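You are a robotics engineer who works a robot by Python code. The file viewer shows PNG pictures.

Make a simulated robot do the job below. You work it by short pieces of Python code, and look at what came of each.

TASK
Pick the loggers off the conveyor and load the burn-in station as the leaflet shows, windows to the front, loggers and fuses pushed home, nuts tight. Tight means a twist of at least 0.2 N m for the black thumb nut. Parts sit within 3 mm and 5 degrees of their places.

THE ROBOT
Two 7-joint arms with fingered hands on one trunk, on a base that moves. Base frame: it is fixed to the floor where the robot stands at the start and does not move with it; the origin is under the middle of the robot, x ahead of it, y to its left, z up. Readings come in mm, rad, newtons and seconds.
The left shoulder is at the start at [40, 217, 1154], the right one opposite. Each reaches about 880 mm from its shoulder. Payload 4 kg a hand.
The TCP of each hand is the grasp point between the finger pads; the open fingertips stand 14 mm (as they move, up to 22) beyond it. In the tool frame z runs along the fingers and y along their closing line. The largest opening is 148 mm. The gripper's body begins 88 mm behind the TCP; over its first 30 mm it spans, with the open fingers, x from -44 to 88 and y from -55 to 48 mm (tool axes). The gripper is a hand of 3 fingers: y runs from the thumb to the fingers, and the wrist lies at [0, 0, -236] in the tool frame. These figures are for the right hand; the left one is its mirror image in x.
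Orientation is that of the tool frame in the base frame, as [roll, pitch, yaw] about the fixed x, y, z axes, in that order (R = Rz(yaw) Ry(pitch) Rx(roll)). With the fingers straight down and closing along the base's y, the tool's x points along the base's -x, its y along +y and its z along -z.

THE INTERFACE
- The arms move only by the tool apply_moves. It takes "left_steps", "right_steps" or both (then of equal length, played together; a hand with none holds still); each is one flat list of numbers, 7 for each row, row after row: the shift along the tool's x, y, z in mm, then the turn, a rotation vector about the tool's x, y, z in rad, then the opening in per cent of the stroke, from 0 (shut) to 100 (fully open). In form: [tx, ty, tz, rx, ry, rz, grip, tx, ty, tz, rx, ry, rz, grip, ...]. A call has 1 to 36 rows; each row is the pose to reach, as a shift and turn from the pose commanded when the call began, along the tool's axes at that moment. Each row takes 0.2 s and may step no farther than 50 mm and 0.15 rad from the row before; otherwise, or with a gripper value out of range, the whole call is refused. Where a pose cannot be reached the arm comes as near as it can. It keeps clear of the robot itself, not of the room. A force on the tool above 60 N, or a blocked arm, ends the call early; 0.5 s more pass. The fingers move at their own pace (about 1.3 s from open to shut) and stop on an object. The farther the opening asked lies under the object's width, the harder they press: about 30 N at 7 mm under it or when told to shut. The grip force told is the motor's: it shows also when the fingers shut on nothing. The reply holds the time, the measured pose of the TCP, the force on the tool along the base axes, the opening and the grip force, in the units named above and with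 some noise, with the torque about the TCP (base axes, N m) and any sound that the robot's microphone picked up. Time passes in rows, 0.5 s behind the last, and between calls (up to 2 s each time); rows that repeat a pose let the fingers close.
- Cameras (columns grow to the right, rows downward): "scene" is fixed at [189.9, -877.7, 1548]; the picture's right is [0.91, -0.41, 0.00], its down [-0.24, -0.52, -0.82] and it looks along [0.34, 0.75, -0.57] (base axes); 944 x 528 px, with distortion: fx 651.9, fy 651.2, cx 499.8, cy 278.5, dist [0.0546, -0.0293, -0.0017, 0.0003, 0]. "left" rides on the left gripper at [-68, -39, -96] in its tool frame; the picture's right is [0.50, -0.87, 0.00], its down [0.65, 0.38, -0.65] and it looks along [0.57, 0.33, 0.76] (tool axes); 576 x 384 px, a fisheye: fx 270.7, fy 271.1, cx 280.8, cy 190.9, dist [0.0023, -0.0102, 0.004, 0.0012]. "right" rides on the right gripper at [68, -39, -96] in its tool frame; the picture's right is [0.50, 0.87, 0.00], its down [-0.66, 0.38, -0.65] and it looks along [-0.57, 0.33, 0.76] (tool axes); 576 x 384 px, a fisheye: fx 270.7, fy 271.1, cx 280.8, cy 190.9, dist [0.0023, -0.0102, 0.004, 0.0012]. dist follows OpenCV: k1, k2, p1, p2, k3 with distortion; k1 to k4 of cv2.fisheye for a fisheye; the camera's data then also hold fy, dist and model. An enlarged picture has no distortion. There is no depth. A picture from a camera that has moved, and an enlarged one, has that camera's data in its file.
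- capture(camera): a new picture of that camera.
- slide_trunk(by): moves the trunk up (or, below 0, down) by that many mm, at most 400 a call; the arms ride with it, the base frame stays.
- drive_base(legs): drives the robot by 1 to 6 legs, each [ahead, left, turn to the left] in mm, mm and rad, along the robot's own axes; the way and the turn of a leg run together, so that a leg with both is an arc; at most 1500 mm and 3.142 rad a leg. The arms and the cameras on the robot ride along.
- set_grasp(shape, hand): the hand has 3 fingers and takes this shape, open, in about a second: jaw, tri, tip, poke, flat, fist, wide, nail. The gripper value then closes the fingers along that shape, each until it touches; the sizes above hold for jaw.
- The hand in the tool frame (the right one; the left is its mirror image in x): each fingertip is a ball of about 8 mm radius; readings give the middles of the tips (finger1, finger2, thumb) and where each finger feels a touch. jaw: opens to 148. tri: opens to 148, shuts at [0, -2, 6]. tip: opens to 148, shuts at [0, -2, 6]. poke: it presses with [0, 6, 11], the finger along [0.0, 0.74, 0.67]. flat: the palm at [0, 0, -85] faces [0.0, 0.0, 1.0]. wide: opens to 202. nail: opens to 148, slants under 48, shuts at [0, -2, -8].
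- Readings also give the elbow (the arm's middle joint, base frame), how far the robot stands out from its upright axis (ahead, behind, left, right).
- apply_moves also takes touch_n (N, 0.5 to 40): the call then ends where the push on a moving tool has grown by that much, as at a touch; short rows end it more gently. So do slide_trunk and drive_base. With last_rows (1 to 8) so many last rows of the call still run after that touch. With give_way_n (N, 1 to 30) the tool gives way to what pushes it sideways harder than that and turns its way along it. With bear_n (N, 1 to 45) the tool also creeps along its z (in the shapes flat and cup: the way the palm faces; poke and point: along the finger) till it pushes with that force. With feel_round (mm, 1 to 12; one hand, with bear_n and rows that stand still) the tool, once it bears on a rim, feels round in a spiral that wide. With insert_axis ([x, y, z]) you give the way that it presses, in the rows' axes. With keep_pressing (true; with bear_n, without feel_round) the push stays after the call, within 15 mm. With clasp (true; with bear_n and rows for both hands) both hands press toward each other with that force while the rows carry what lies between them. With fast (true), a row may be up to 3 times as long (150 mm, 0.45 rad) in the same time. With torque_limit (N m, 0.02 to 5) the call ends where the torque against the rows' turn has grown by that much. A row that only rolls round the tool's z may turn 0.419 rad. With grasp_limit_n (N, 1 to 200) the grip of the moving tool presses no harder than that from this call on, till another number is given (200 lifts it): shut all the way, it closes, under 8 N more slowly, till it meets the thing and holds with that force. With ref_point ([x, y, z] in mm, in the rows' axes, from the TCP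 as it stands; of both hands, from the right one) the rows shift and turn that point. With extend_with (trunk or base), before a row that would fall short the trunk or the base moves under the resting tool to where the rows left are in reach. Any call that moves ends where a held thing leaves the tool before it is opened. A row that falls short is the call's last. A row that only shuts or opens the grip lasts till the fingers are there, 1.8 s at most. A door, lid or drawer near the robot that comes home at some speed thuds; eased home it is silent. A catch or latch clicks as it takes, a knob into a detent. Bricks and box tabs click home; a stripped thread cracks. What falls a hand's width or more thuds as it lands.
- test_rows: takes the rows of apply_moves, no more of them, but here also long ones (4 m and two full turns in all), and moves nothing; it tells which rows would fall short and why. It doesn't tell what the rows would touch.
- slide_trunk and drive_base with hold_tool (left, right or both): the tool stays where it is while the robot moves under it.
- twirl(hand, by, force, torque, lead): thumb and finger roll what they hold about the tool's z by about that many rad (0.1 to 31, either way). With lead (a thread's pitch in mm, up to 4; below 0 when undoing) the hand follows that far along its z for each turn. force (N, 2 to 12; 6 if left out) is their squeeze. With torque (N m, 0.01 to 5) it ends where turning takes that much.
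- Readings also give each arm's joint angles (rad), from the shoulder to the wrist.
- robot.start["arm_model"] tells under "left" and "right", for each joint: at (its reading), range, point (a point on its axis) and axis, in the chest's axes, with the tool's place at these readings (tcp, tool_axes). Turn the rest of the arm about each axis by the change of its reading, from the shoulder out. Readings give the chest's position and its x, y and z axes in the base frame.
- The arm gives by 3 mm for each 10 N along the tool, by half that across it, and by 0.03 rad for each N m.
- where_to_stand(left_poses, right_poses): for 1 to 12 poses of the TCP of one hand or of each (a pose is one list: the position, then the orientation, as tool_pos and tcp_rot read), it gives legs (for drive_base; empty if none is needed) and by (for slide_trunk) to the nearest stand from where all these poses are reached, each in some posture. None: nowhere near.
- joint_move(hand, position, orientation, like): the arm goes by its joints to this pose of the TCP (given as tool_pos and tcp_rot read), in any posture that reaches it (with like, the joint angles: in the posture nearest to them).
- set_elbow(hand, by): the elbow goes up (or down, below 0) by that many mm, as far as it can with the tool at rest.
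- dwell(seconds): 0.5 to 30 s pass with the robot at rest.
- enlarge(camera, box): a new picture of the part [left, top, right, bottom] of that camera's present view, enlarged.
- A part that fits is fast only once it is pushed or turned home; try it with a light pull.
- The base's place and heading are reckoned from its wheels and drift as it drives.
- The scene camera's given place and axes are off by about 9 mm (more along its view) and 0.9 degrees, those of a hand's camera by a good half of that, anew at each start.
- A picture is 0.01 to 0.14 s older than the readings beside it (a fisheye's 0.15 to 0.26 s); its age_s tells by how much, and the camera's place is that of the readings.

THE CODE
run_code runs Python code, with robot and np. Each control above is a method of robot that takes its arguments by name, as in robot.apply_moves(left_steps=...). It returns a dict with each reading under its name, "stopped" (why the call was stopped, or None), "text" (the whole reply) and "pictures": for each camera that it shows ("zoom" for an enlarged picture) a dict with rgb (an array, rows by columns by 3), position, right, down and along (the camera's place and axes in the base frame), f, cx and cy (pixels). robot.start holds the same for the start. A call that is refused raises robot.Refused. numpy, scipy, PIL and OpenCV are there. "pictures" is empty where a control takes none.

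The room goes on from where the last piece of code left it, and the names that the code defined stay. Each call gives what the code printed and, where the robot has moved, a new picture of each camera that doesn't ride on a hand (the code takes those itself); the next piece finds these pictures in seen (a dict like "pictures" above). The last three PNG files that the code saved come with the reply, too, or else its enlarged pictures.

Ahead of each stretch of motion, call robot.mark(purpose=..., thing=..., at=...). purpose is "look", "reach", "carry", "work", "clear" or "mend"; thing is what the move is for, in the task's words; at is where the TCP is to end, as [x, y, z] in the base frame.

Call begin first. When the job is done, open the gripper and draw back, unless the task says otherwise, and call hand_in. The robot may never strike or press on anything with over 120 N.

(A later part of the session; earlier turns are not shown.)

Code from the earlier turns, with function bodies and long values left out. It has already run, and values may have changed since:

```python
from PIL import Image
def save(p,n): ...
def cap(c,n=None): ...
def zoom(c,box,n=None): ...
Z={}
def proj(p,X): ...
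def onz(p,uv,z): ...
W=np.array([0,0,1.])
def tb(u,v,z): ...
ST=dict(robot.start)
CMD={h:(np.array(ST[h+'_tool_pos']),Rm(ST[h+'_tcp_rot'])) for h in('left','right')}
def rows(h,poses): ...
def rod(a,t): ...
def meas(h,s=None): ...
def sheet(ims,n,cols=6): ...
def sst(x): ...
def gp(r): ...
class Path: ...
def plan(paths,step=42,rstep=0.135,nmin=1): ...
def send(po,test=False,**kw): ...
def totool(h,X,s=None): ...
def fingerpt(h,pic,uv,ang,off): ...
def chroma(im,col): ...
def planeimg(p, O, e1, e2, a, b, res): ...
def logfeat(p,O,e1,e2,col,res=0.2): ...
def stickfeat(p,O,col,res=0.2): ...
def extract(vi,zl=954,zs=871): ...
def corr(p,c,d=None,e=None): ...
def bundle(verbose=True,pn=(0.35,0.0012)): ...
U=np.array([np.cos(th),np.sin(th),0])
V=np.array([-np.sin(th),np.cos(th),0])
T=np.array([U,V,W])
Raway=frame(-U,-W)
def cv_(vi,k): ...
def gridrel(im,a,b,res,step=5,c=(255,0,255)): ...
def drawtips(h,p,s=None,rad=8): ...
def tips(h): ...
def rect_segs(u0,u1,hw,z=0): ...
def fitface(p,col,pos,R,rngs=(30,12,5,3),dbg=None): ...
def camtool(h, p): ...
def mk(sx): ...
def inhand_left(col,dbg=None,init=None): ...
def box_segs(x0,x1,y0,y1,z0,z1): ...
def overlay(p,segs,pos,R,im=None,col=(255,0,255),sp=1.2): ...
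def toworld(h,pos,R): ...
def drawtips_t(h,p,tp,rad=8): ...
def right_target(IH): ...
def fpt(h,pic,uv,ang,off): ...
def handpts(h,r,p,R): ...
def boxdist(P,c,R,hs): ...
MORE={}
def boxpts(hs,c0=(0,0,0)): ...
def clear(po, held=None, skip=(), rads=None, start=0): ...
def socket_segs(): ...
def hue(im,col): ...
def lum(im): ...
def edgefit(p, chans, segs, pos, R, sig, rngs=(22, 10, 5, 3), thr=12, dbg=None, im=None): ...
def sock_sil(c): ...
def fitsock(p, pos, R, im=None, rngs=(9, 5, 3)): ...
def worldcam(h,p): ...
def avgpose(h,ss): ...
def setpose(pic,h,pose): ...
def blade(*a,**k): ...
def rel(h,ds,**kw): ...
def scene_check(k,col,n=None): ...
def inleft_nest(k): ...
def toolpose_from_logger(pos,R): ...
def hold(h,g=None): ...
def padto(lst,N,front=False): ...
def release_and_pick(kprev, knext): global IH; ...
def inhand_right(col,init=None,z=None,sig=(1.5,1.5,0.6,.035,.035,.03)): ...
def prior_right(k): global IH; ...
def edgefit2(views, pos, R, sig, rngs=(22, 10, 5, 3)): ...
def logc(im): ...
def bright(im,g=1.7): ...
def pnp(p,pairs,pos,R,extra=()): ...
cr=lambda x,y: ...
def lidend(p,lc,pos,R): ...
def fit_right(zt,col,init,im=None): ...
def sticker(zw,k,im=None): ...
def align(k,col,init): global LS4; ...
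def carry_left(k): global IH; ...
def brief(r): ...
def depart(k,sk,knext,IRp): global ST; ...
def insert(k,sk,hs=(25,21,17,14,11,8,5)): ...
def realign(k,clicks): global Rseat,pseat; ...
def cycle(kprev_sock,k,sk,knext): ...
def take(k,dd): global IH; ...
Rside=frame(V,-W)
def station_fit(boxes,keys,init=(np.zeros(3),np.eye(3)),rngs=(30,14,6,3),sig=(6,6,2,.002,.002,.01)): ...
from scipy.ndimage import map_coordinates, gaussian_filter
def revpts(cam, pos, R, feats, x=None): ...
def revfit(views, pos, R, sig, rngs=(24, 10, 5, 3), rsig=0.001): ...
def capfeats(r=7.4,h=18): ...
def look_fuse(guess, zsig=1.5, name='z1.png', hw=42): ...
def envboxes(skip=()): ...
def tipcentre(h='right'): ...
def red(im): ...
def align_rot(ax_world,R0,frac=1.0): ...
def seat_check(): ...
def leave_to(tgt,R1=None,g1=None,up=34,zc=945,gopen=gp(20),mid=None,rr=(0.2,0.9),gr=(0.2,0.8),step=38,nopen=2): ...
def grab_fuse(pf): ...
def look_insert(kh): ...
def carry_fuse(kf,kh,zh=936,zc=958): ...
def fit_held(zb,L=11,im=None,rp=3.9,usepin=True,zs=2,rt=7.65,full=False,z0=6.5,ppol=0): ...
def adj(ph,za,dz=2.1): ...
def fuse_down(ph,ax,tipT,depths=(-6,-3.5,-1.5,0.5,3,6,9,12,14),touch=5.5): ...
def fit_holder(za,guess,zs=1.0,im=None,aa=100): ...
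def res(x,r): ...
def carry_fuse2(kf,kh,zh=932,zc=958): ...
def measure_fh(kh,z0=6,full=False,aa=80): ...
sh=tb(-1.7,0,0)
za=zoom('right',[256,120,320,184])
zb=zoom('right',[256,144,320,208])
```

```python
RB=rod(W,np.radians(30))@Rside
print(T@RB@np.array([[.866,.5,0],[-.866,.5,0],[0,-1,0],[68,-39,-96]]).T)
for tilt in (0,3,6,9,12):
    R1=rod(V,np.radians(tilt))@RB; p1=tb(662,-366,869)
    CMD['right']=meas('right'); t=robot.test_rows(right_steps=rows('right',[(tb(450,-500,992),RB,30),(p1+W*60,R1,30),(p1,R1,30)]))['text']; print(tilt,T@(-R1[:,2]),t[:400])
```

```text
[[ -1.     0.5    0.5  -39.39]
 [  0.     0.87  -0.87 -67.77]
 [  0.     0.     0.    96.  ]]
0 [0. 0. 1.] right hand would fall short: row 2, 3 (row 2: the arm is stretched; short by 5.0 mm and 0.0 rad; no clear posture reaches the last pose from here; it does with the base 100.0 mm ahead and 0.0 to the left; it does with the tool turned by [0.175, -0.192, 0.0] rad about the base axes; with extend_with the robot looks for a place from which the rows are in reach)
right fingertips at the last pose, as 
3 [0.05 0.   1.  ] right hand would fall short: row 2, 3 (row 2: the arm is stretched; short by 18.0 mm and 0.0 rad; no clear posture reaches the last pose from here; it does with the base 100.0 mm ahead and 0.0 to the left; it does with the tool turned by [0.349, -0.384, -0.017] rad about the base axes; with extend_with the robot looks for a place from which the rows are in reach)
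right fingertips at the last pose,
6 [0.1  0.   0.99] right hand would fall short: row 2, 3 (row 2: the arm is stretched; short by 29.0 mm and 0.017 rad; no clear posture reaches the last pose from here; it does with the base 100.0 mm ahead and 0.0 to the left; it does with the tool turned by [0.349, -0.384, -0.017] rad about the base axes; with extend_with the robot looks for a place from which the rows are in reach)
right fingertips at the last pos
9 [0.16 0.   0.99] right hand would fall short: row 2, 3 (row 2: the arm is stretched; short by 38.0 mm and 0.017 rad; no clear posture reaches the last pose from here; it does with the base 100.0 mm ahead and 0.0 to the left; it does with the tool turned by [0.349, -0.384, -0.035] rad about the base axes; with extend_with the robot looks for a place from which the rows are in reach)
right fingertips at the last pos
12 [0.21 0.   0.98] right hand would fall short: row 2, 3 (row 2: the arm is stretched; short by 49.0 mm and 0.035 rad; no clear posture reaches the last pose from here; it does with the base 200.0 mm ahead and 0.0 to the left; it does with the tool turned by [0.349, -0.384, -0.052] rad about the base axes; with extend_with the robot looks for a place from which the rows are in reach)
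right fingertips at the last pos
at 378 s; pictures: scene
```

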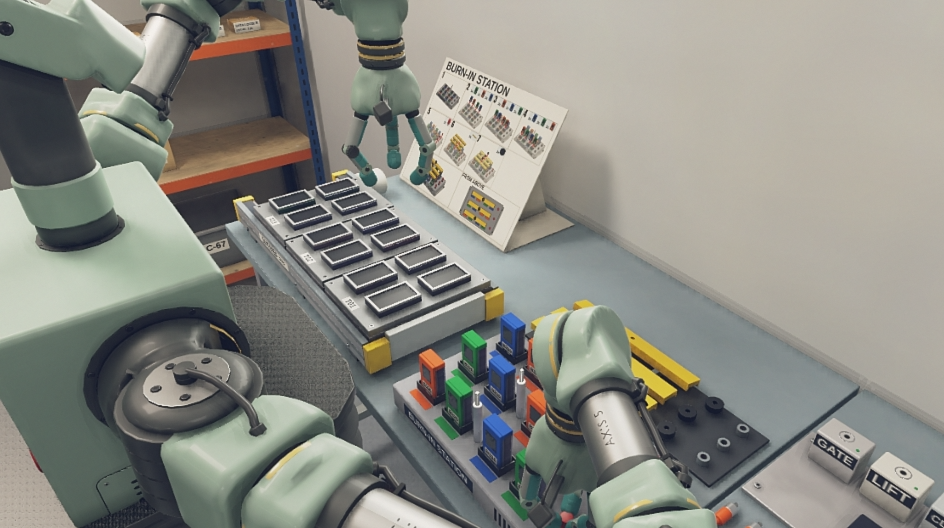

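```python
def yel(im):
    f=gaussian_filter(im.astype(np.float32),(1,1,0)); return np.clip((np.minimum(f[...,0],f[...,1]*1.25)-f[...,2])/(f[...,0]+15),0,0.35)*220
BL,BW,BH=125.,14.,13.
def barsegs(cam,pos,R,xr=(-BL,BL),ends=True,crease=True,hole=True,n=5,HR=3.6):
    # bar frame: x along, y across, z up, origin in the hole on the top; channel 0 yellow mask, 1 colour (any edge)
    c=R.T@(cam-pos); S=[]; xs=np.linspace(xr[0],xr[1],n+1)
    for a,b in zip(xs,xs[1:]):
        for s in(1,-1):
            if c[1]*s>BW+2:
                S.append(((a+1,s*BW,-BH),(b-1,s*BW,-BH),(0,s,0),0))
                if crease and c[1]*s>BW+8: S.append(((a+1,s*BW,0),(b-1,s*BW,0),(0,s,0),1))
            elif c[1]*s<BW-1: S.append(((a+1,s*BW,0),(b-1,s*BW,0),(0,s,0),0))
    if ends:
        for s in(1,-1):
            if c[0]*s<BL: S.append(((s*BL,-12,0),(s*BL,12,0),(s,0,0),0))
            else: S.append(((s*BL,-12,0),(s*BL,12,0),(s,0,0),1))
    if hole:
        an=np.linspace(0,2*np.pi,9)
        for a,b in zip(an,an[1:]):
            m=(a+b)/2; k=1/np.cos(np.pi/8)*0.975
            S.append((np.array([np.cos(a),np.sin(a),0])*HR*k,np.array([np.cos(b),np.sin(b),0])*HR*k,(np.cos(m),np.sin(m),0),1))
    return [(np.array(a,float),np.array(b,float),np.array(d,float),ch) for a,b,d,ch in S]
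def visible(p,segs,pos,R,m=6):
    H,Wd=p['rgb'].shape[:2]; o=[]
    for a,b,d,ch in segs:
        ts=np.linspace(0,1,21); P=pos+(a+(b-a)*ts[:,None])@R.T; px=proj(p,P); ok=(px[:,0]>m)&(px[:,0]<Wd-m)&(px[:,1]>m)&(px[:,1]<H-m)&((P-p['position'])@p['along']>20)
        if ok.sum()>=6: t0,t1=ts[ok][[0,-1]]; o.append((a+(b-a)*t0,a+(b-a)*t1,d,ch))
    return o
def barfit(pics,pos,R,sig=(4,4,3,.03,.1,.03),rngs=(14,7,4,3),draw=True,**kw):
    views=[]
    for p in pics:
        sg=visible(p,barsegs(p['position'],pos,R,**kw),pos,R)
        if sg: views.append((p,[yel(p['rgb']),logc(p['rgb'])],sg,1,bright(p['rgb'],1.4)))
    P,Rn,q=edgefit2(views,pos,R,sig,rngs=rngs); return P,Rn,q,[v[4] for v in views]
RBAR=np.array([V,-U,W]).T
def barstr(P,R): 
    x=T@R[:,0]; z=T@R[:,2]; return 'uvz %s yaw %.2f pitch(+V up) %.2f roll(top to +U) %.2f'%(np.round(T@P,1),np.degrees(np.arctan2(-x[0],x[1]))if x[1]>0 else np.degrees(np.arctan2(x[0],-x[1])),np.degrees(np.arcsin(x[2]*np.sign(x[1]))),np.degrees(np.arctan2(z[0],z[2])))
st=Z['s_tray'] if 'cal' in Z['s_tray'] else Z['s_tray']
print([k for k in Z['s_tray'] if k!='rgb'])
ims=[]
for i,(pos,roll) in enumerate([((557.5,-366.8,873),0),((599.3,-366.4,873),0),((651.8,-367,869),12)]):
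    P,R,q,im=barfit([Z['s_tray'],Z['r_bars']],tb(*pos),rod(V,np.radians(roll))@RBAR,rngs=(6,4,3),hole=False); print(barstr(P,R),q); ims+=im
sheet(ims[2:],'z1.png',2)
print('tray corners',T@onz(Z['s_tray'],(797,410),852.5),T@onz(Z['s_tray'],(622,523),852.5),T@onz(Z['s_n3'],(770,303),852.5),T@onz(Z['s_b4'],(600,385),852.5))
```

```text
['position', 'right', 'down', 'along', 'f', 'cx', 'cy', 'age_s']
uvz [ 560.4 -366.8  871.8] yaw -0.66 pitch(+V up) -1.25 roll(top to +U) -9.45 ['2/1.3 100/-0.2 45/-0.1 0/9.0 100/-0.1 0/9.0 0/9.0 100/-0.1 0/9.0 4/1.3 97/-0.0 16/-0.8 0/9.0 100/-0.0 29/-0.8 0/9.0 91/0.2', '0/9.0 97/0.2 0/9.0 0/9.0 100/0.1 0/9.0 0/9.0 100/-0.0 0/9.0 0/9.0 100/-0.1 0/9.0 0/9.0 30/-0.1 0/-3.4 11/1.3 0/9.0']
uvz [ 599.2 -365.1  871.2] yaw -0.03 pitch(+V up) -0.37 roll(top to +U) 8.99 ['33/1.2 100/-0.1 0/9.0 16/1.0 100/-0.1 0/9.0 0/9.0 100/-0.2 0/9.0 18/1.0 100/-0.2 0/9.0 27/0.5 100/-0.3 0/9.0 0/9.0 95/0.1', '100/-0.9 100/0.7 0/9.0 100/-0.4 100/1.0 0/9.0 68/-0.3 75/0.8 0/9.0 64/-0.2 54/1.2 4/-0.4 83/-0.1 100/1.3 0/9.0 0/9.0 0/9.0']
uvz [ 653.8 -366.   867.9] yaw -0.02 pitch(+V up) -0.14 roll(top to +U) 11.86 ['0/9.0 100/-0.1 0/9.0 0/9.0 100/-0.1 0/9.0 0/9.0 100/-0.1 0/9.0 0/9.0 100/-0.1 0/9.0 0/9.0 100/-0.1 0/9.0 0/9.0 100/-0.0', '0/9.0 100/0.2 0/9.0 0/9.0 97/0.3 0/9.0 2/2.9 0/-3.3 0/9.0 0/9.0 79/0.7 0/3.2 0/9.0 20/1.0 0/2.1 0/9.0 0/9.0']
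tray corners [ 660.58 -616.41  852.5 ] [ 534.31 -609.32  852.5 ] [ 660.42 -616.6   852.5 ] [ 661.83 -501.78  852.5 ]
at 378 s; pictures: z1.png
```

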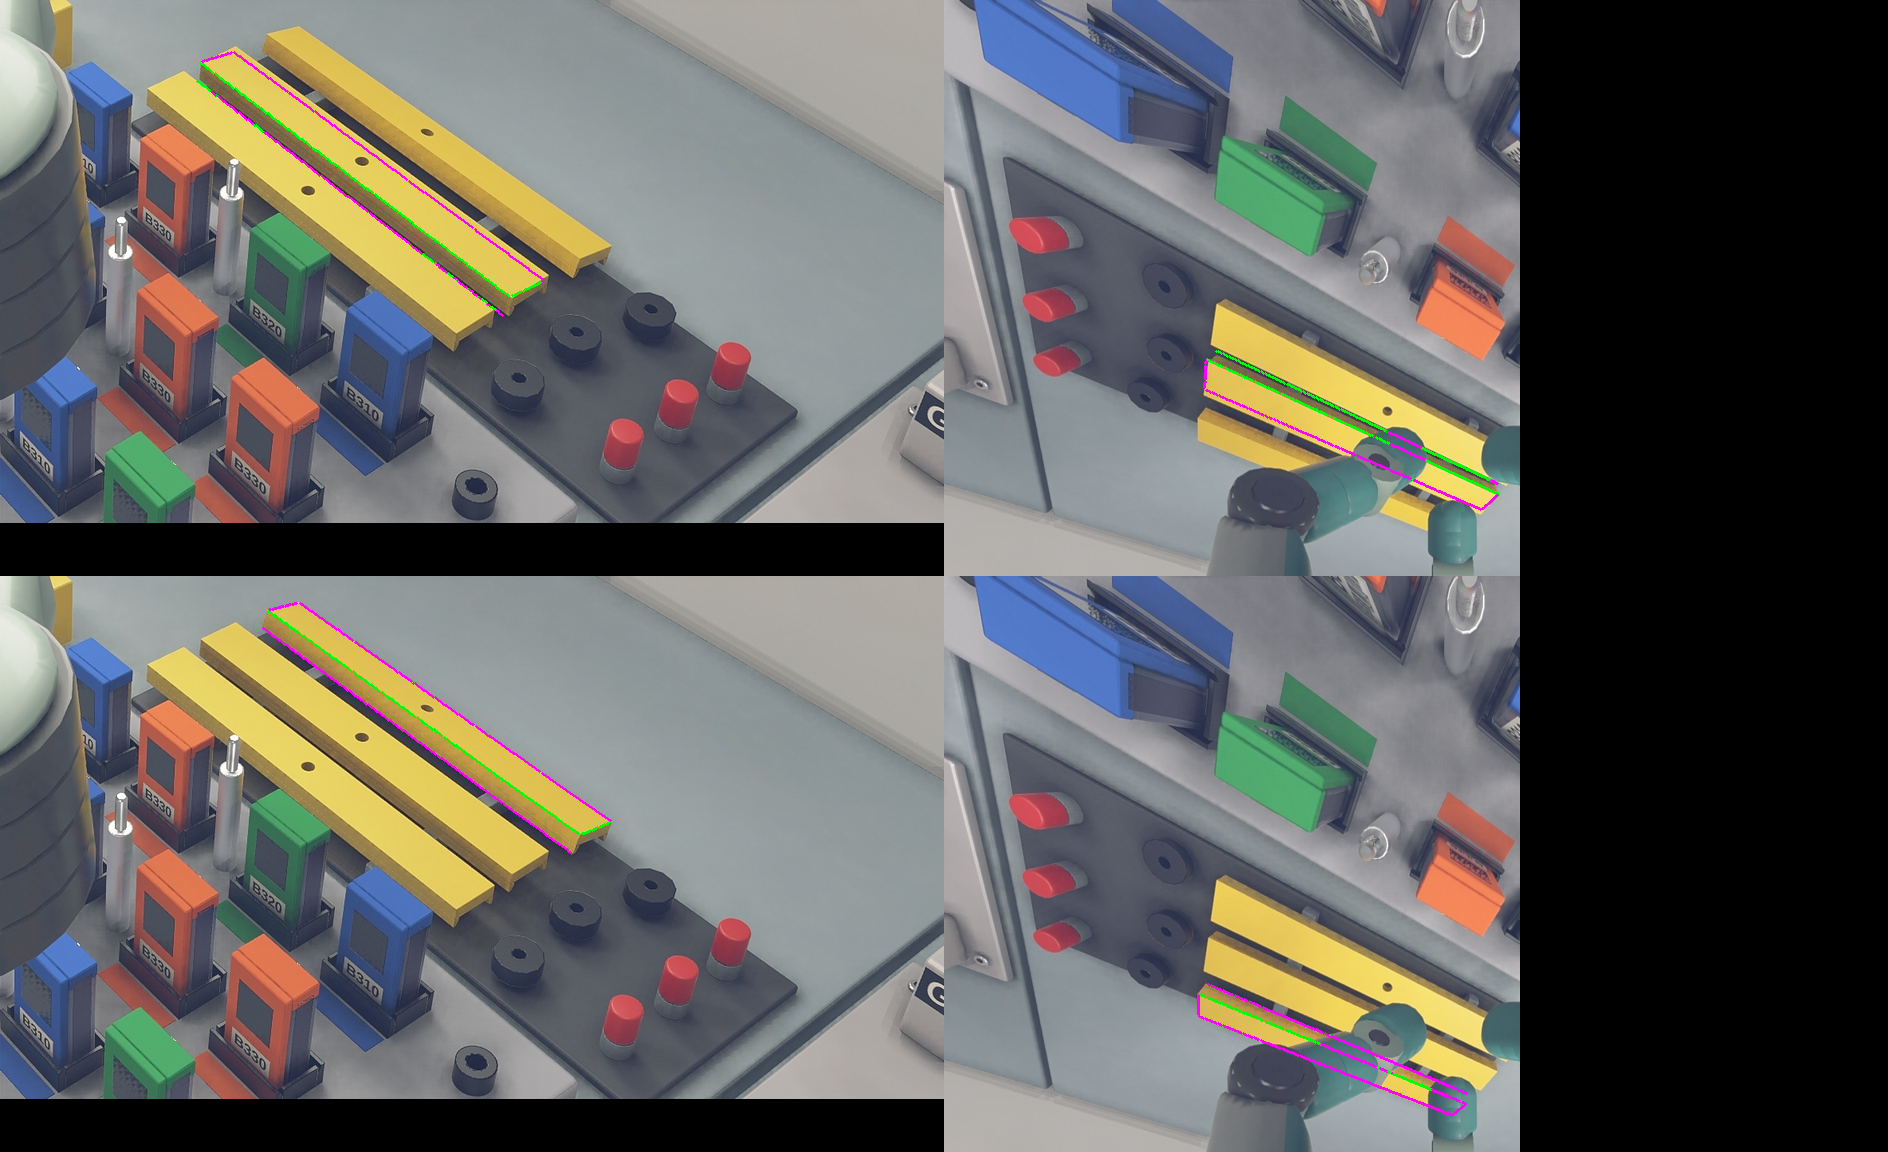

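```python
_barsegs=barsegs
def barsegs(*a,**k): return [(p,q,-d,ch) for p,q,d,ch in _barsegs(*a,**k)]
ims=[]
for i,(pos,roll) in enumerate([((557.5,-366.8,873),0),((599.3,-366.4,873),0),((651.8,-367,869),12)]):
    P,R,q,im=barfit([Z['s_tray'],Z['r_bars']]+([Z['s_b4']] if i==2 else []),tb(*pos),rod(V,np.radians(roll))@RBAR,rngs=(4,3,3),hole=False); print(barstr(P,R),q); ims+=im
sheet(ims[2:],'z1.png',2)
zb_=Z['s_b4']; Image.fromarray(bright(zb_['rgb'])[300:460,380:640]).resize((1040,640),Image.BICUBIC).save('z2.png')
```

```text
uvz [ 559.  -365.2  872.2] yaw 0.36 pitch(+V up) 0.08 roll(top to +U) -2.56 ['100/-0.1 100/0.1 50/0.9 100/1.3 100/0.1 0/9.0 100/1.0 100/0.2 0/9.0 60/1.5 97/0.2 16/0.6 43/1.5 100/0.3 54/0.5 100/0.5 100/0.0', '100/0.6 100/-0.2 52/2.0 100/0.4 100/-0.5 6/2.4 100/0.3 100/-0.8 10/2.8 100/-0.0 100/-1.0 12/3.0 31/-0.4 22/-1.2 0/3.0 0/9.0 100/0.3']
uvz [ 600.8 -365.2  872.9] yaw 0.42 pitch(+V up) 0.16 roll(top to +U) -4.89 ['47/0.1 100/0.0 100/0.0 20/0.4 100/0.1 100/0.0 0/9.0 100/0.2 100/0.2 16/-0.0 100/0.3 100/0.1 25/0.2 100/0.3 100/-0.2 100/-0.1 95/0.3', '100/0.7 100/-0.0 100/1.2 100/0.7 100/-0.4 100/1.5 56/0.7 72/-0.4 25/1.9 50/0.1 56/-0.9 43/2.0 100/0.0 100/-1.0 64/0.1 100/0.8 100/0.1']
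uvz [ 652.2 -366.9  869.8] yaw 0.17 pitch(+V up) 0.11 roll(top to +U) 10.25 ['100/1.0 100/-0.3 100/0.5 100/1.0 100/-0.2 100/0.5 100/1.2 100/-0.2 100/0.5 100/1.1 100/-0.1 100/0.4 100/1.1 100/-0.0 100/0.4 100/0.0 100/-0.0', '100/0.3 100/-0.5 100/1.0 100/0.4 100/-0.6 39/-0.5 8/0.5 0/3.0 0/9.0 54/0.2 75/-1.0 72/1.5 27/0.1 16/-1.0 41/1.7 0/9.0 100/-0.1', '100/1.1 100/-0.5 100/0.0 100/1.2 100/-0.4 100/-0.1 27/1.5 41/-0.3 100/-0.2 0/9.0 0/9.0 12/-0.2 0/9.0 0/9.0 100/0.2']
at 378 s; pictures: z1.png, z2.png
```

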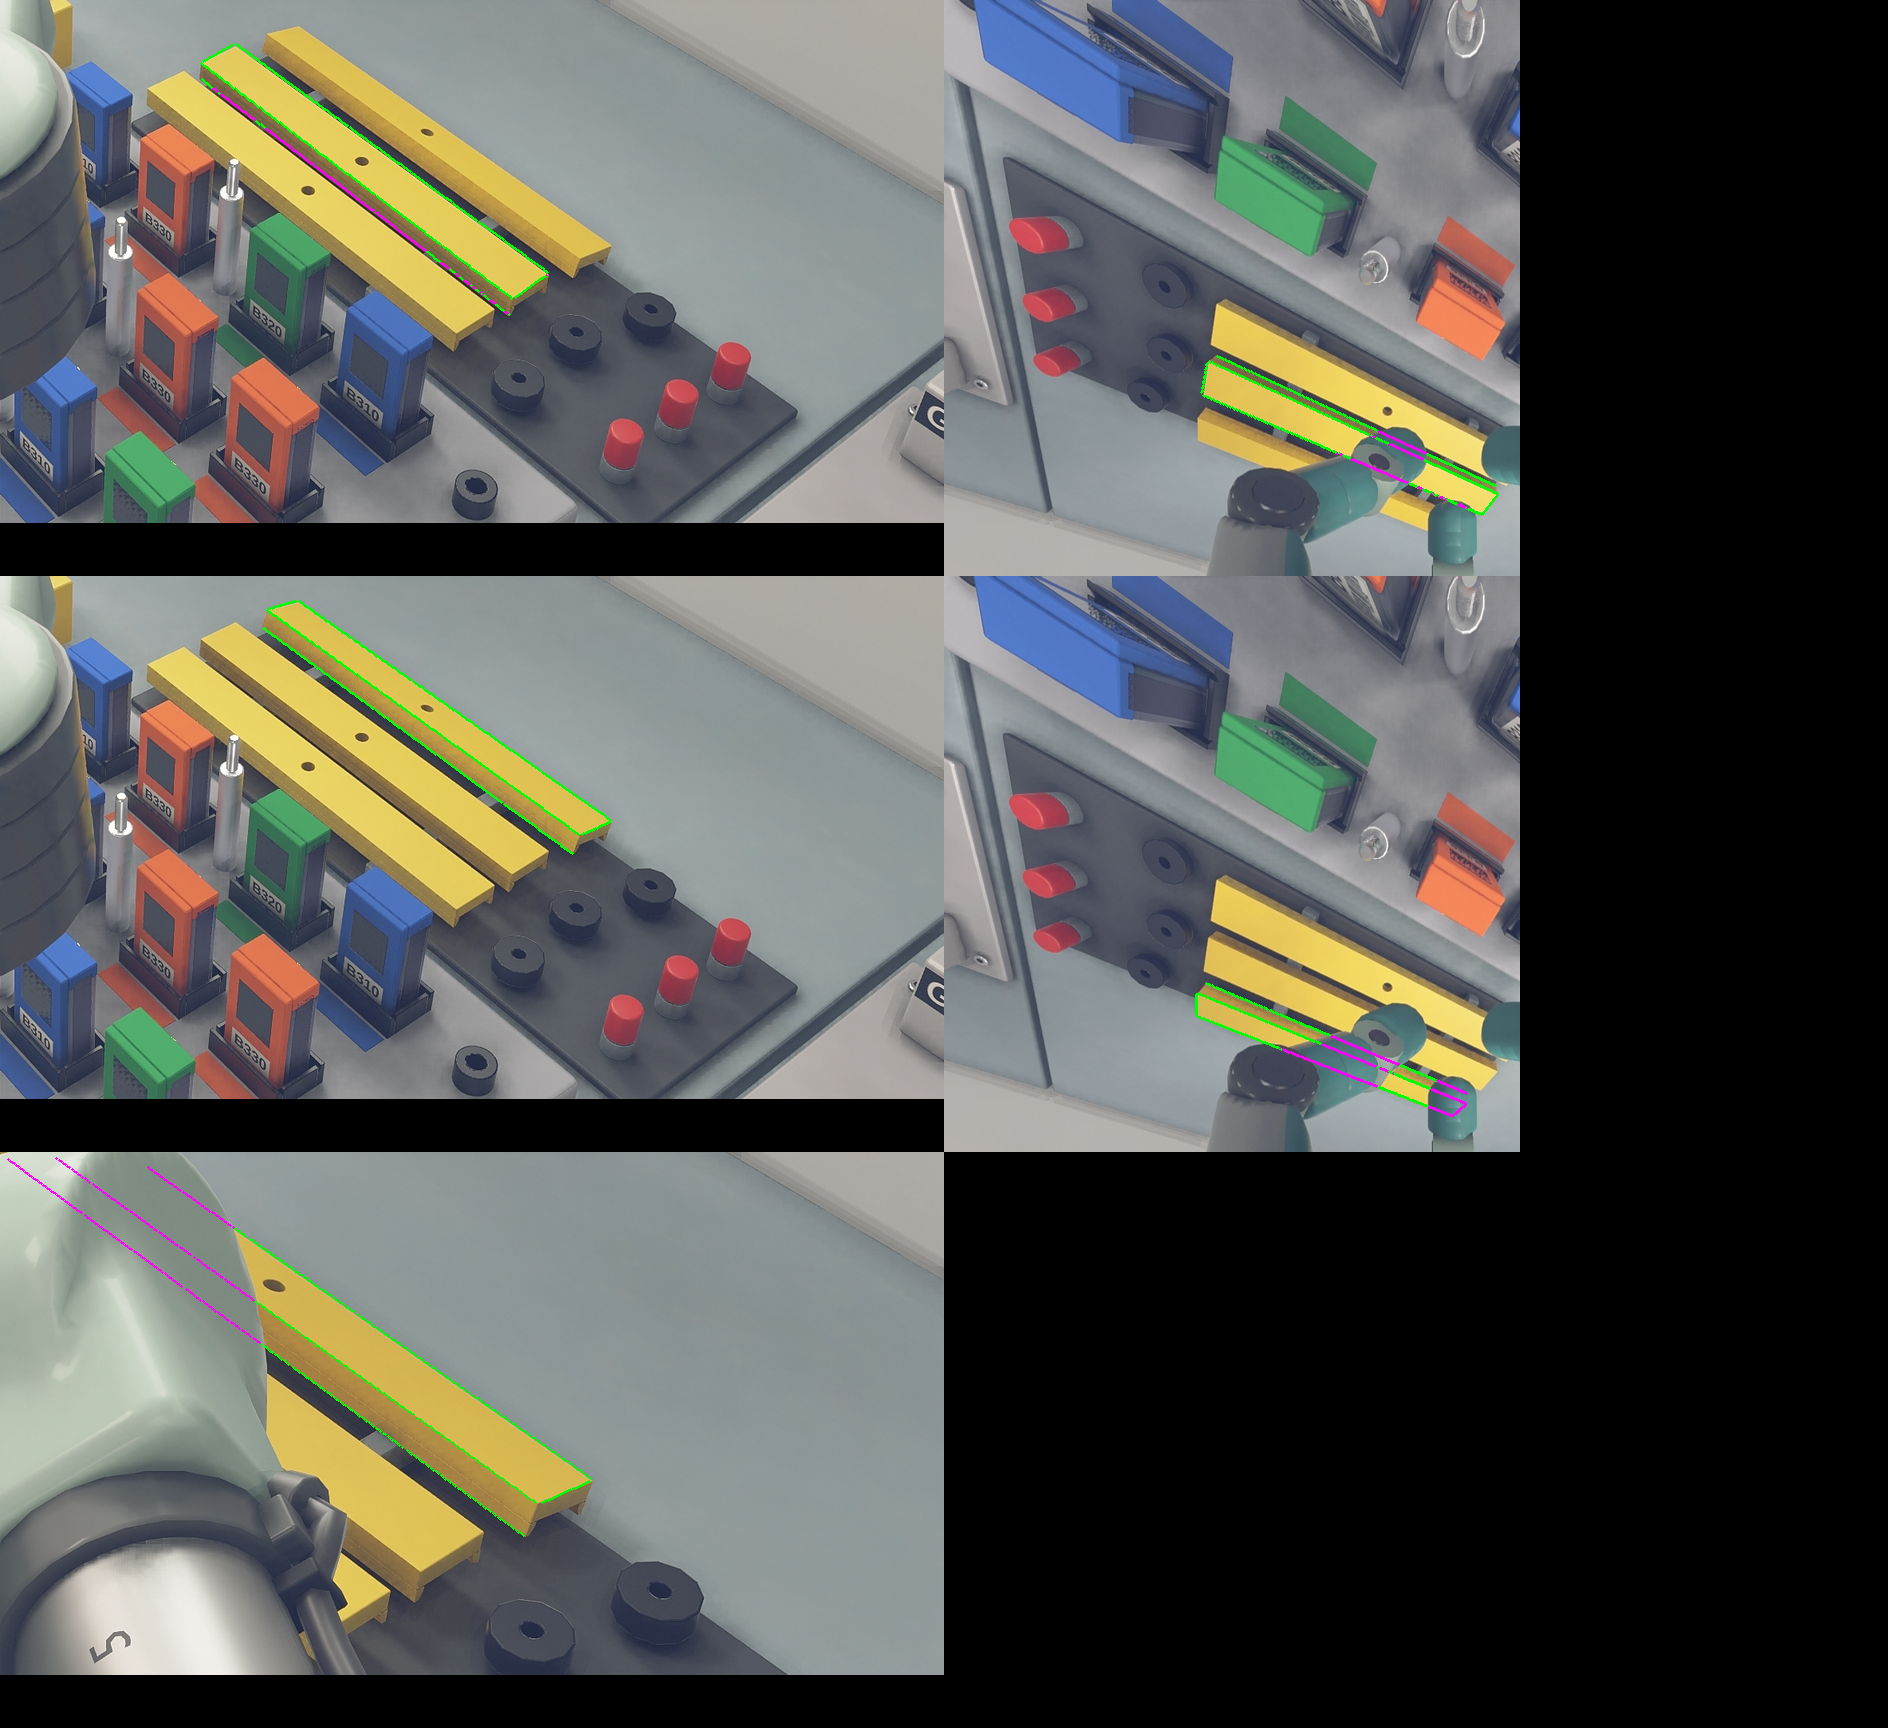

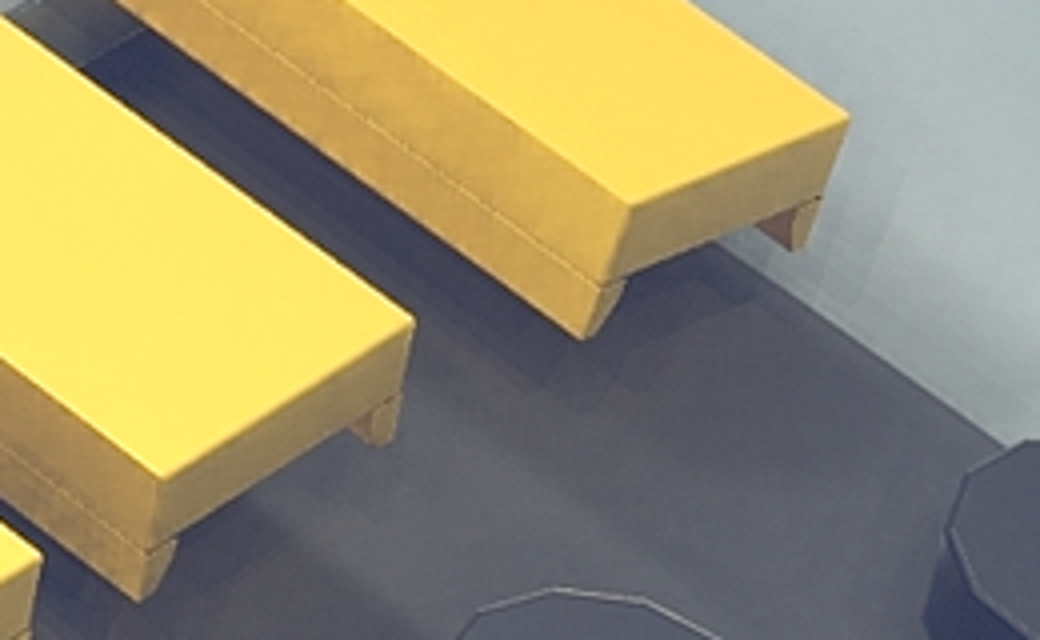

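```python
MORE['hf2']=(tb(325.8,-574.5,902),(7,7,15.5))
BARS={0:np.array([561.6,-365.5,872.3]),1:np.array([603.4,-365.2,872.3]),2:np.array([655.8,-365.8,869.2])}
for k,b in BARS.items(): MORE['bar%d'%k]=(tb(b[0],b[1],b[2]-6),(14.3,125,6.8 if k<2 else 8.5))
NUTS={0:np.array([559.4,-523.9]),1:np.array([607.9,-520.4]),2:np.array([651.9,-532.4])}
for k,n in NUTS.items(): MORE['nut%d'%k]=(tb(n[0],n[1],857.5),(11.5,11.5,5.5))
RA=rod(W,0.006)@Raway
p0,R0=meas('right'); tgt=tb(645.5,-365.8,903)
mid=[p0+W*30,p0+W*62+U*14,tb(420,-530,996),tb(520,-450,1000),tb(610,-388,972),tgt+W*22,tgt]
po=leave_to(tgt,R1=RA,g1=gp(33.5),mid=mid,step=44,rr=(0.15,0.92),gr=(0.5,0.9)); cl=clear(po,start=3); t=send(po,test=True); print(t)
assert cl>6 and t.startswith('every')
robot.mark(purpose='reach',thing='yellow bar',at=[float(x) for x in tb(645.5,-365.8,869)])
r=send(po); tips('right'); print(ST['right_joint angles']); pr=cap('right','r.png')
```

```text
[(325, -578, 919), (325, -578, 919), (325, -578, 923), (325, -578, 932), (327, -578, 944), (331, -578, 960), (343, -574, 975), (363, -563, 984), (383, -552, 988), (403, -539, 992), (423, -525, 995), (442, -511, 996), (462, -497, 998), (480, -482, 998), (499, -467, 998), (518, -452, 996), (538, -438, 993), (557, -425, 988), (576, -411, 982), (595, -399, 974), (612, -387, 964), (626, -378, 951), (635, -372, 938), (641, -369, 925), (644, -367, 915), (645, -366, 907), (646, -366, 903)]
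clearance [(2.4, 'r:hf2', 3), (18.3, 'r:bar1', 26), (18.8, 'r:bar2', 26), (22.4, 'r:L13', 8), (24.0, 'r:L03', 5)] rows 27
every row is in reach
Traceback (most recent call last):
  File "code144", line 10, in <module>
    assert cl>6 and t.startswith('every')
           ^^^^^^^^^^^^^^^^^^^^^^^^^^^^^^
AssertionError
at 378 s; pictures: scene
```

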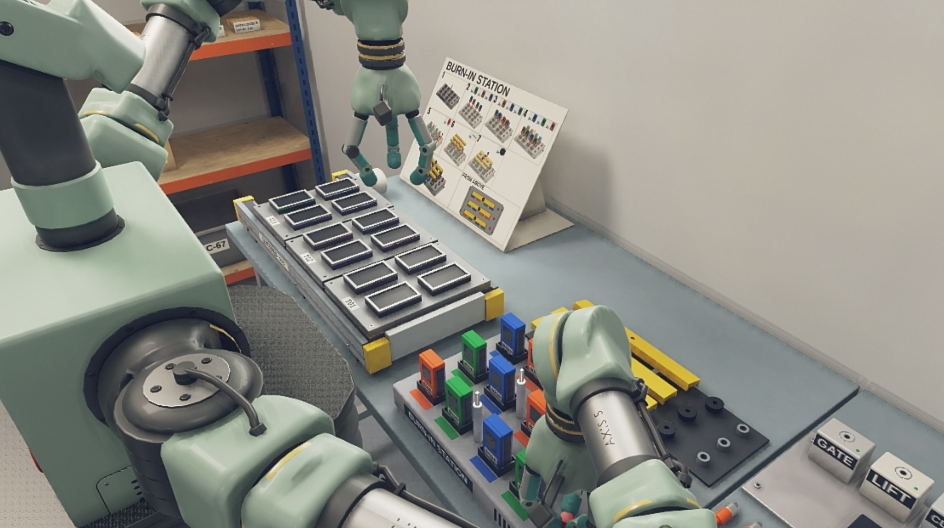

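```python
def leave_to(tgt,R1=None,g1=None,gopen=gp(20),mid=None,rr=(0.2,0.9),gr=(0.2,0.8),step=38,nopen=2,ease=W*1.2,rstep=0.146):
    p0,R0=meas('right'); R1=R0 if R1 is None else R1; g1=gopen if g1 is None else g1; s=p0+ease
    P=Path('right',mid,R1,g1,rr=rr,gr=gr,start=(s,R0)); P.g0=gopen
    po=plan([P],step=step,rstep=rstep)
    po['right']=[(s,R0,gopen)]*nopen+po['right']
    print([tuple(int(round(y)) for y in T@x[0]) for x in po['right']]); return po
po=leave_to(tgt,R1=RA,g1=gp(33.5),mid=mid,step=44,rr=(0.0,1.0),gr=(0.5,0.9)); cl=clear(po,start=3,skip=('hf2',)); t=send(po,test=True); print(t)
assert cl>6 and t.startswith('every')
robot.mark(purpose='reach',thing='yellow bar',at=[float(x) for x in tb(645.5,-365.8,869)])
r=send(po); tips('right'); print(ST['right_joint angles']); pr=cap('right','r.png')
```

```text
[(325, -578, 919), (325, -578, 919), (325, -578, 930), (328, -578, 953), (350, -571, 979), (386, -550, 989), (421, -527, 994), (456, -501, 997), (490, -475, 998), (524, -449, 995), (558, -424, 988), (592, -401, 976), (621, -381, 956), (638, -370, 932), (645, -366, 913), (646, -366, 903)]
clearance [(18.3, 'r:bar1', 15), (18.8, 'r:bar2', 15), (20.7, 'r:L13', 5), (22.4, 'r:L03', 3), (29.2, 'r:L23', 7)] rows 16
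every row is in reach
t=382.5 stopped=None
 L [ 384.7 -108.9 1139.8] F=[ 0.1 -1.4  0. ] open=54.7 gf=0.1 margin=0.46
 R [ 647.8 -366.4  905.4] F=[-0.8  0.7  0.4] open=51.2 gf=0.0 margin=0.51
right tips [[28.9, 16.3, 5.4], [-27.6, 15.8, 6.0], [-0.1, -33.1, 6.2]] {'right_touch': [[5.4, 2.3, 5.1], [-8.1, 5.6, 4.9], [0.2, -8.0, 4.7]]}
[1.592, 0.106, -1.738, 0.62, -1.99, 1.792, -0.044]
at 383 s; pictures: scene, r.png
```

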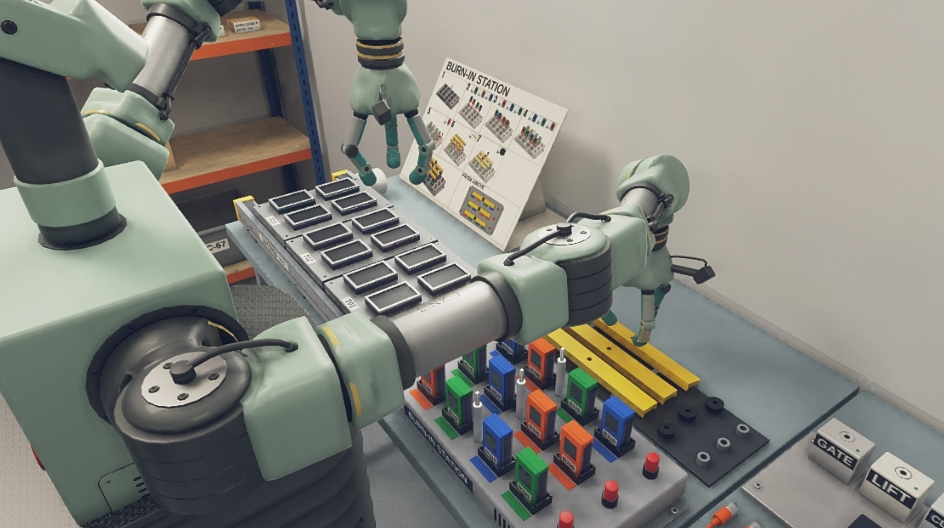

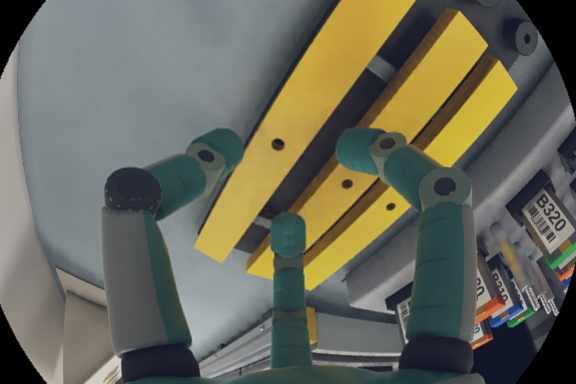

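```python
BX=[[180,180,290,290],[230,95,330,195],[285,0,395,110],[320,140,420,240],[410,0,520,110]]
zs=[worldcam('right',zoom('right',b)) for b in BX]
for bw in (14,14.25,14.5,15):
    BW=bw
    P2,R2,q,im=barfit(zs[:3],tb(*BARS[2]),rod(V,np.radians(11.8))@RBAR,sig=(4,4,3,.01,.03,.02),rngs=(24,12,6,3),HR=3.5); print(bw,barstr(P2,R2))
    P1,R1,q1,im1=barfit([zs[0],zs[3],zs[4]],tb(*BARS[1]),RBAR,sig=(4,4,3,.005,.01,.02),rngs=(14,7,4,3),HR=3.5); print('   ',barstr(P1,R1))
    if bw==14.25: sheet(im+im1,'z1.png',3); print(q,q1)
zc=corr(zoom('scene',[570,290,700,400],'z2.png'),'scene')
```

```text
14 uvz [ 658.3 -366.8  869.2] yaw -0.87 pitch(+V up) -0.14 roll(top to +U) 11.64
    uvz [ 603.8 -363.9  873.5] yaw -1.50 pitch(+V up) -0.27 roll(top to +U) 0.03
14.25 uvz [ 658.2 -366.7  869.1] yaw -0.66 pitch(+V up) -0.09 roll(top to +U) 11.78
    uvz [ 603.5 -363.9  873.5] yaw -1.32 pitch(+V up) -0.27 roll(top to +U) -0.03
['0/9.0 46/0.0 0/9.0 0/9.0 75/0.0', '0/9.0 0/9.0 0/9.0 66/-0.1 50/0.9 0/9.0 0/9.0 0/9.0 0/9.0 0/9.0', '0/9.0 0/9.0 0/9.0'] ['0/9.0 3/1.8 6/0.5 0/9.0 33/1.9 75/-0.1', '0/9.0 0/9.0 0/9.0 3/0.8 0/9.0 50/-1.5 33/0.1 0/-4.7 50/-0.3 0/-2.5 0/9.0 0/9.0 0/9.0', '89/0.6 75/0.7 62/1.1 62/-1.8 94/-1.3 100/0.1']
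14.5 uvz [ 658.  -366.4  869. ] yaw -0.57 pitch(+V up) -0.11 roll(top to +U) 11.79
    uvz [ 603.2 -363.9  873.5] yaw -1.27 pitch(+V up) -0.25 roll(top to +U) -0.06
15 uvz [ 657.7 -366.2  868.9] yaw -0.41 pitch(+V up) -0.07 roll(top to +U) 11.90
    uvz [ 603.1 -363.9  873.5] yaw -1.26 pitch(+V up) -0.28 roll(top to +U) -0.30
at 383 s; pictures: z1.png, z2.png
```

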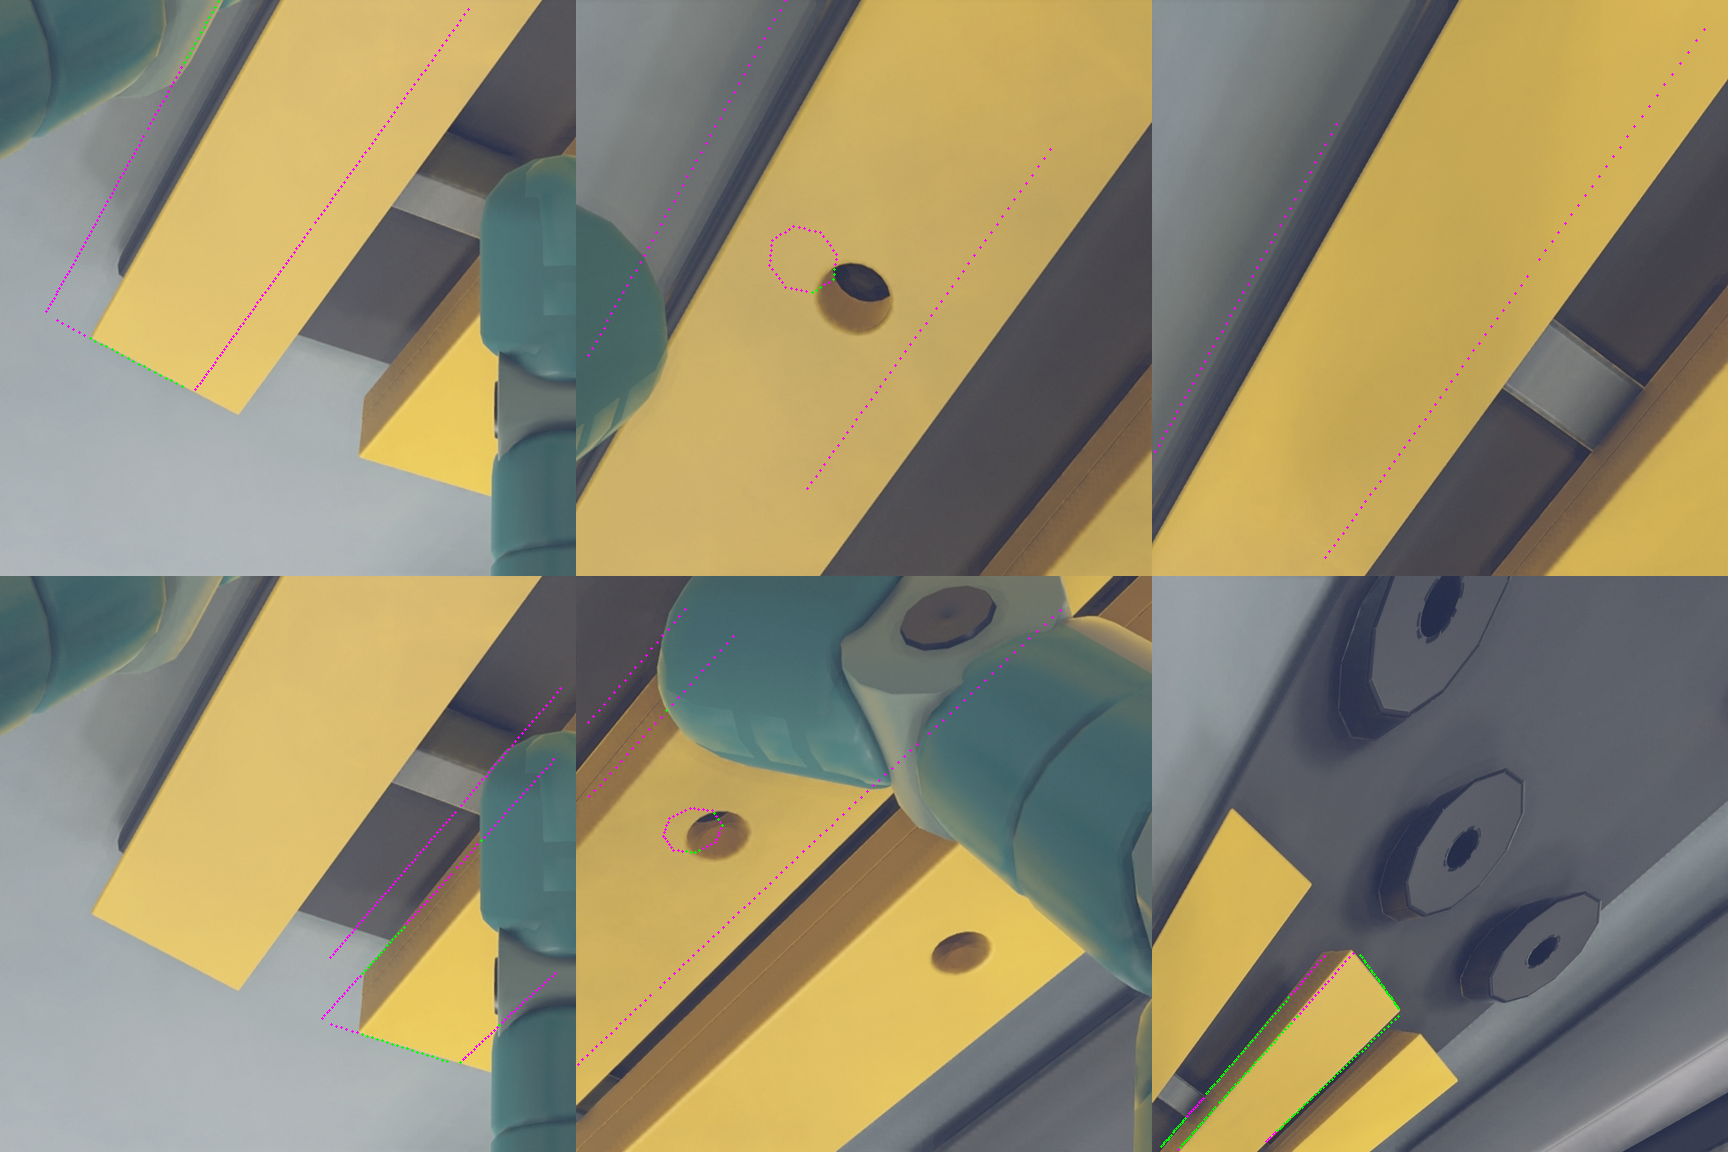

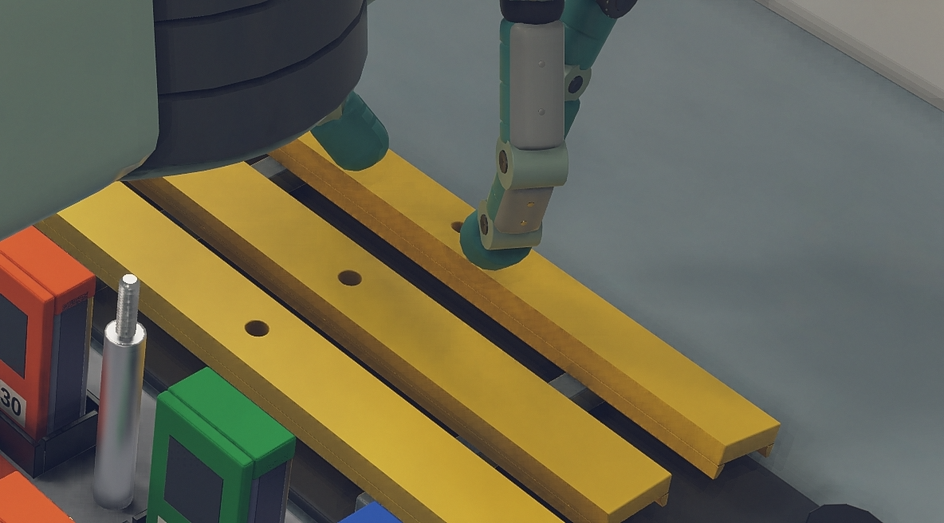

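```python
print('holes',T@onz(zs[1],(278,298),869.2),T@onz(zs[3],(141,259),872.3),T@onz(zs[3],(385,376),872.3))
h2=onz(zs[1],(278,298),869.2); h1=onz(zs[3],(141,259),872.3); h0=onz(zs[3],(385,376),872.3)
for bw in (14,14.25,14.5,15):
    BW=bw
    P2,R2,q,im=barfit(zs[:3]+[zs[4]],h2,rod(V,np.radians(11.8))@RBAR,sig=(4,4,3,.01,.03,.02),rngs=(24,12,6,3),HR=3.7); print(bw,barstr(P2,R2))
    P1,R1,q1,im1=barfit([zs[0],zs[3],zs[4]],h1,RBAR,sig=(4,4,3,.005,.01,.02),rngs=(14,7,4,3),HR=3.7); print('   ',barstr(P1,R1))
    if bw==14.25: sheet(im+im1,'z1.png',4); print(q,q1)
```

```text
holes [ 651.36 -365.46  869.2 ] [ 599.44 -364.18  872.3 ] [ 557.34 -364.62  872.3 ]
14 uvz [ 653.1 -368.3  874.9] yaw 0.54 pitch(+V up) -1.35 roll(top to +U) 12.00
    uvz [ 600.1 -364.5  873. ] yaw 0.39 pitch(+V up) 0.15 roll(top to +U) 0.50
14.25 uvz [ 652.5 -367.3  873. ] yaw 0.44 pitch(+V up) -0.79 roll(top to +U) 12.42
    uvz [ 599.9 -364.5  873.1] yaw 0.44 pitch(+V up) 0.15 roll(top to +U) 1.01
['83/1.7 100/0.8 58/1.9 100/1.0 100/-0.4', '100/0.3 87/-0.1 100/0.4 100/0.5 50/1.9 33/1.7 66/1.5 83/1.5 100/0.6 100/0.3 100/0.4', '95/-1.0 85/-0.6 100/-0.3 100/-0.2', '93/0.2 88/0.6 0/9.0'] ['0/2.5 0/9.0 0/9.0 91/1.2 97/0.0 100/-0.3', '14/1.3 77/1.6 0/3.0 58/-0.5 38/2.0 100/0.5 100/0.5 100/0.8 100/0.5 100/0.9 100/1.1 100/1.1 100/0.5', '100/1.0 100/1.0 100/0.5 95/0.6 100/0.5 100/-0.4']
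14.5 uvz [ 651.8 -366.1  870.7] yaw 0.28 pitch(+V up) -0.14 roll(top to +U) 13.03
    uvz [ 599.8 -364.5  873. ] yaw 0.49 pitch(+V up) 0.14 roll(top to +U) 0.54
15 uvz [ 650.8 -364.2  867.3] yaw 0.04 pitch(+V up) 0.78 roll(top to +U) 12.07
    uvz [ 599.5 -364.4  872.9] yaw 0.53 pitch(+V up) 0.13 roll(top to +U) -0.89
at 383 s; pictures: none, as the robot has not moved
```

```python
BW=14.5
R1=rod(V,np.radians(2))@rod(W,np.radians(0.3))@Raway; p0,R0=meas('right'); tgt=tb(644.9,-364.4,870.3); g=gp(36)
po={'right':[(tgt+W*24,R1,g),(tgt+W*16,R1,g),(tgt+W*8,R1,g),(tgt,R1,g)]}
t=send(po,test=True); print(t); assert t.startswith('every')
r=send(po,touch_n=5); tips('right')
zs2=[worldcam('right',zoom('right',b)) for b in [[170,200,290,320],[230,110,350,230],[290,0,420,130],[330,110,450,230]]]
sheet([bright(z['rgb'],1.4) for z in zs2],'z1.png',2); zc=corr(zoom('scene',[570,290,700,400],'z2.png'),'scene')
```

```text
every row is in reach
t=384.5 stopped=None
 L [ 384.7 -108.7 1139.7] F=[-0.2  0.4 -0.5] open=54.7 gf=0.1 margin=0.46
 R [ 643.5 -363.9  869.2] F=[ 1.  -0.1 -0.2] open=56.6 gf=0.0 margin=0.46
right tips [[31.4, 17.3, 5.9], [-30.6, 17.5, 5.8], [0.2, -36.1, 6.0]] {'right_touch': [[5.4, 2.3, 5.1], [-8.1, 5.6, 4.9], [0.2, -8.0, 4.7]]}
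at 384 s; pictures: scene, z1.png, z2.png
```

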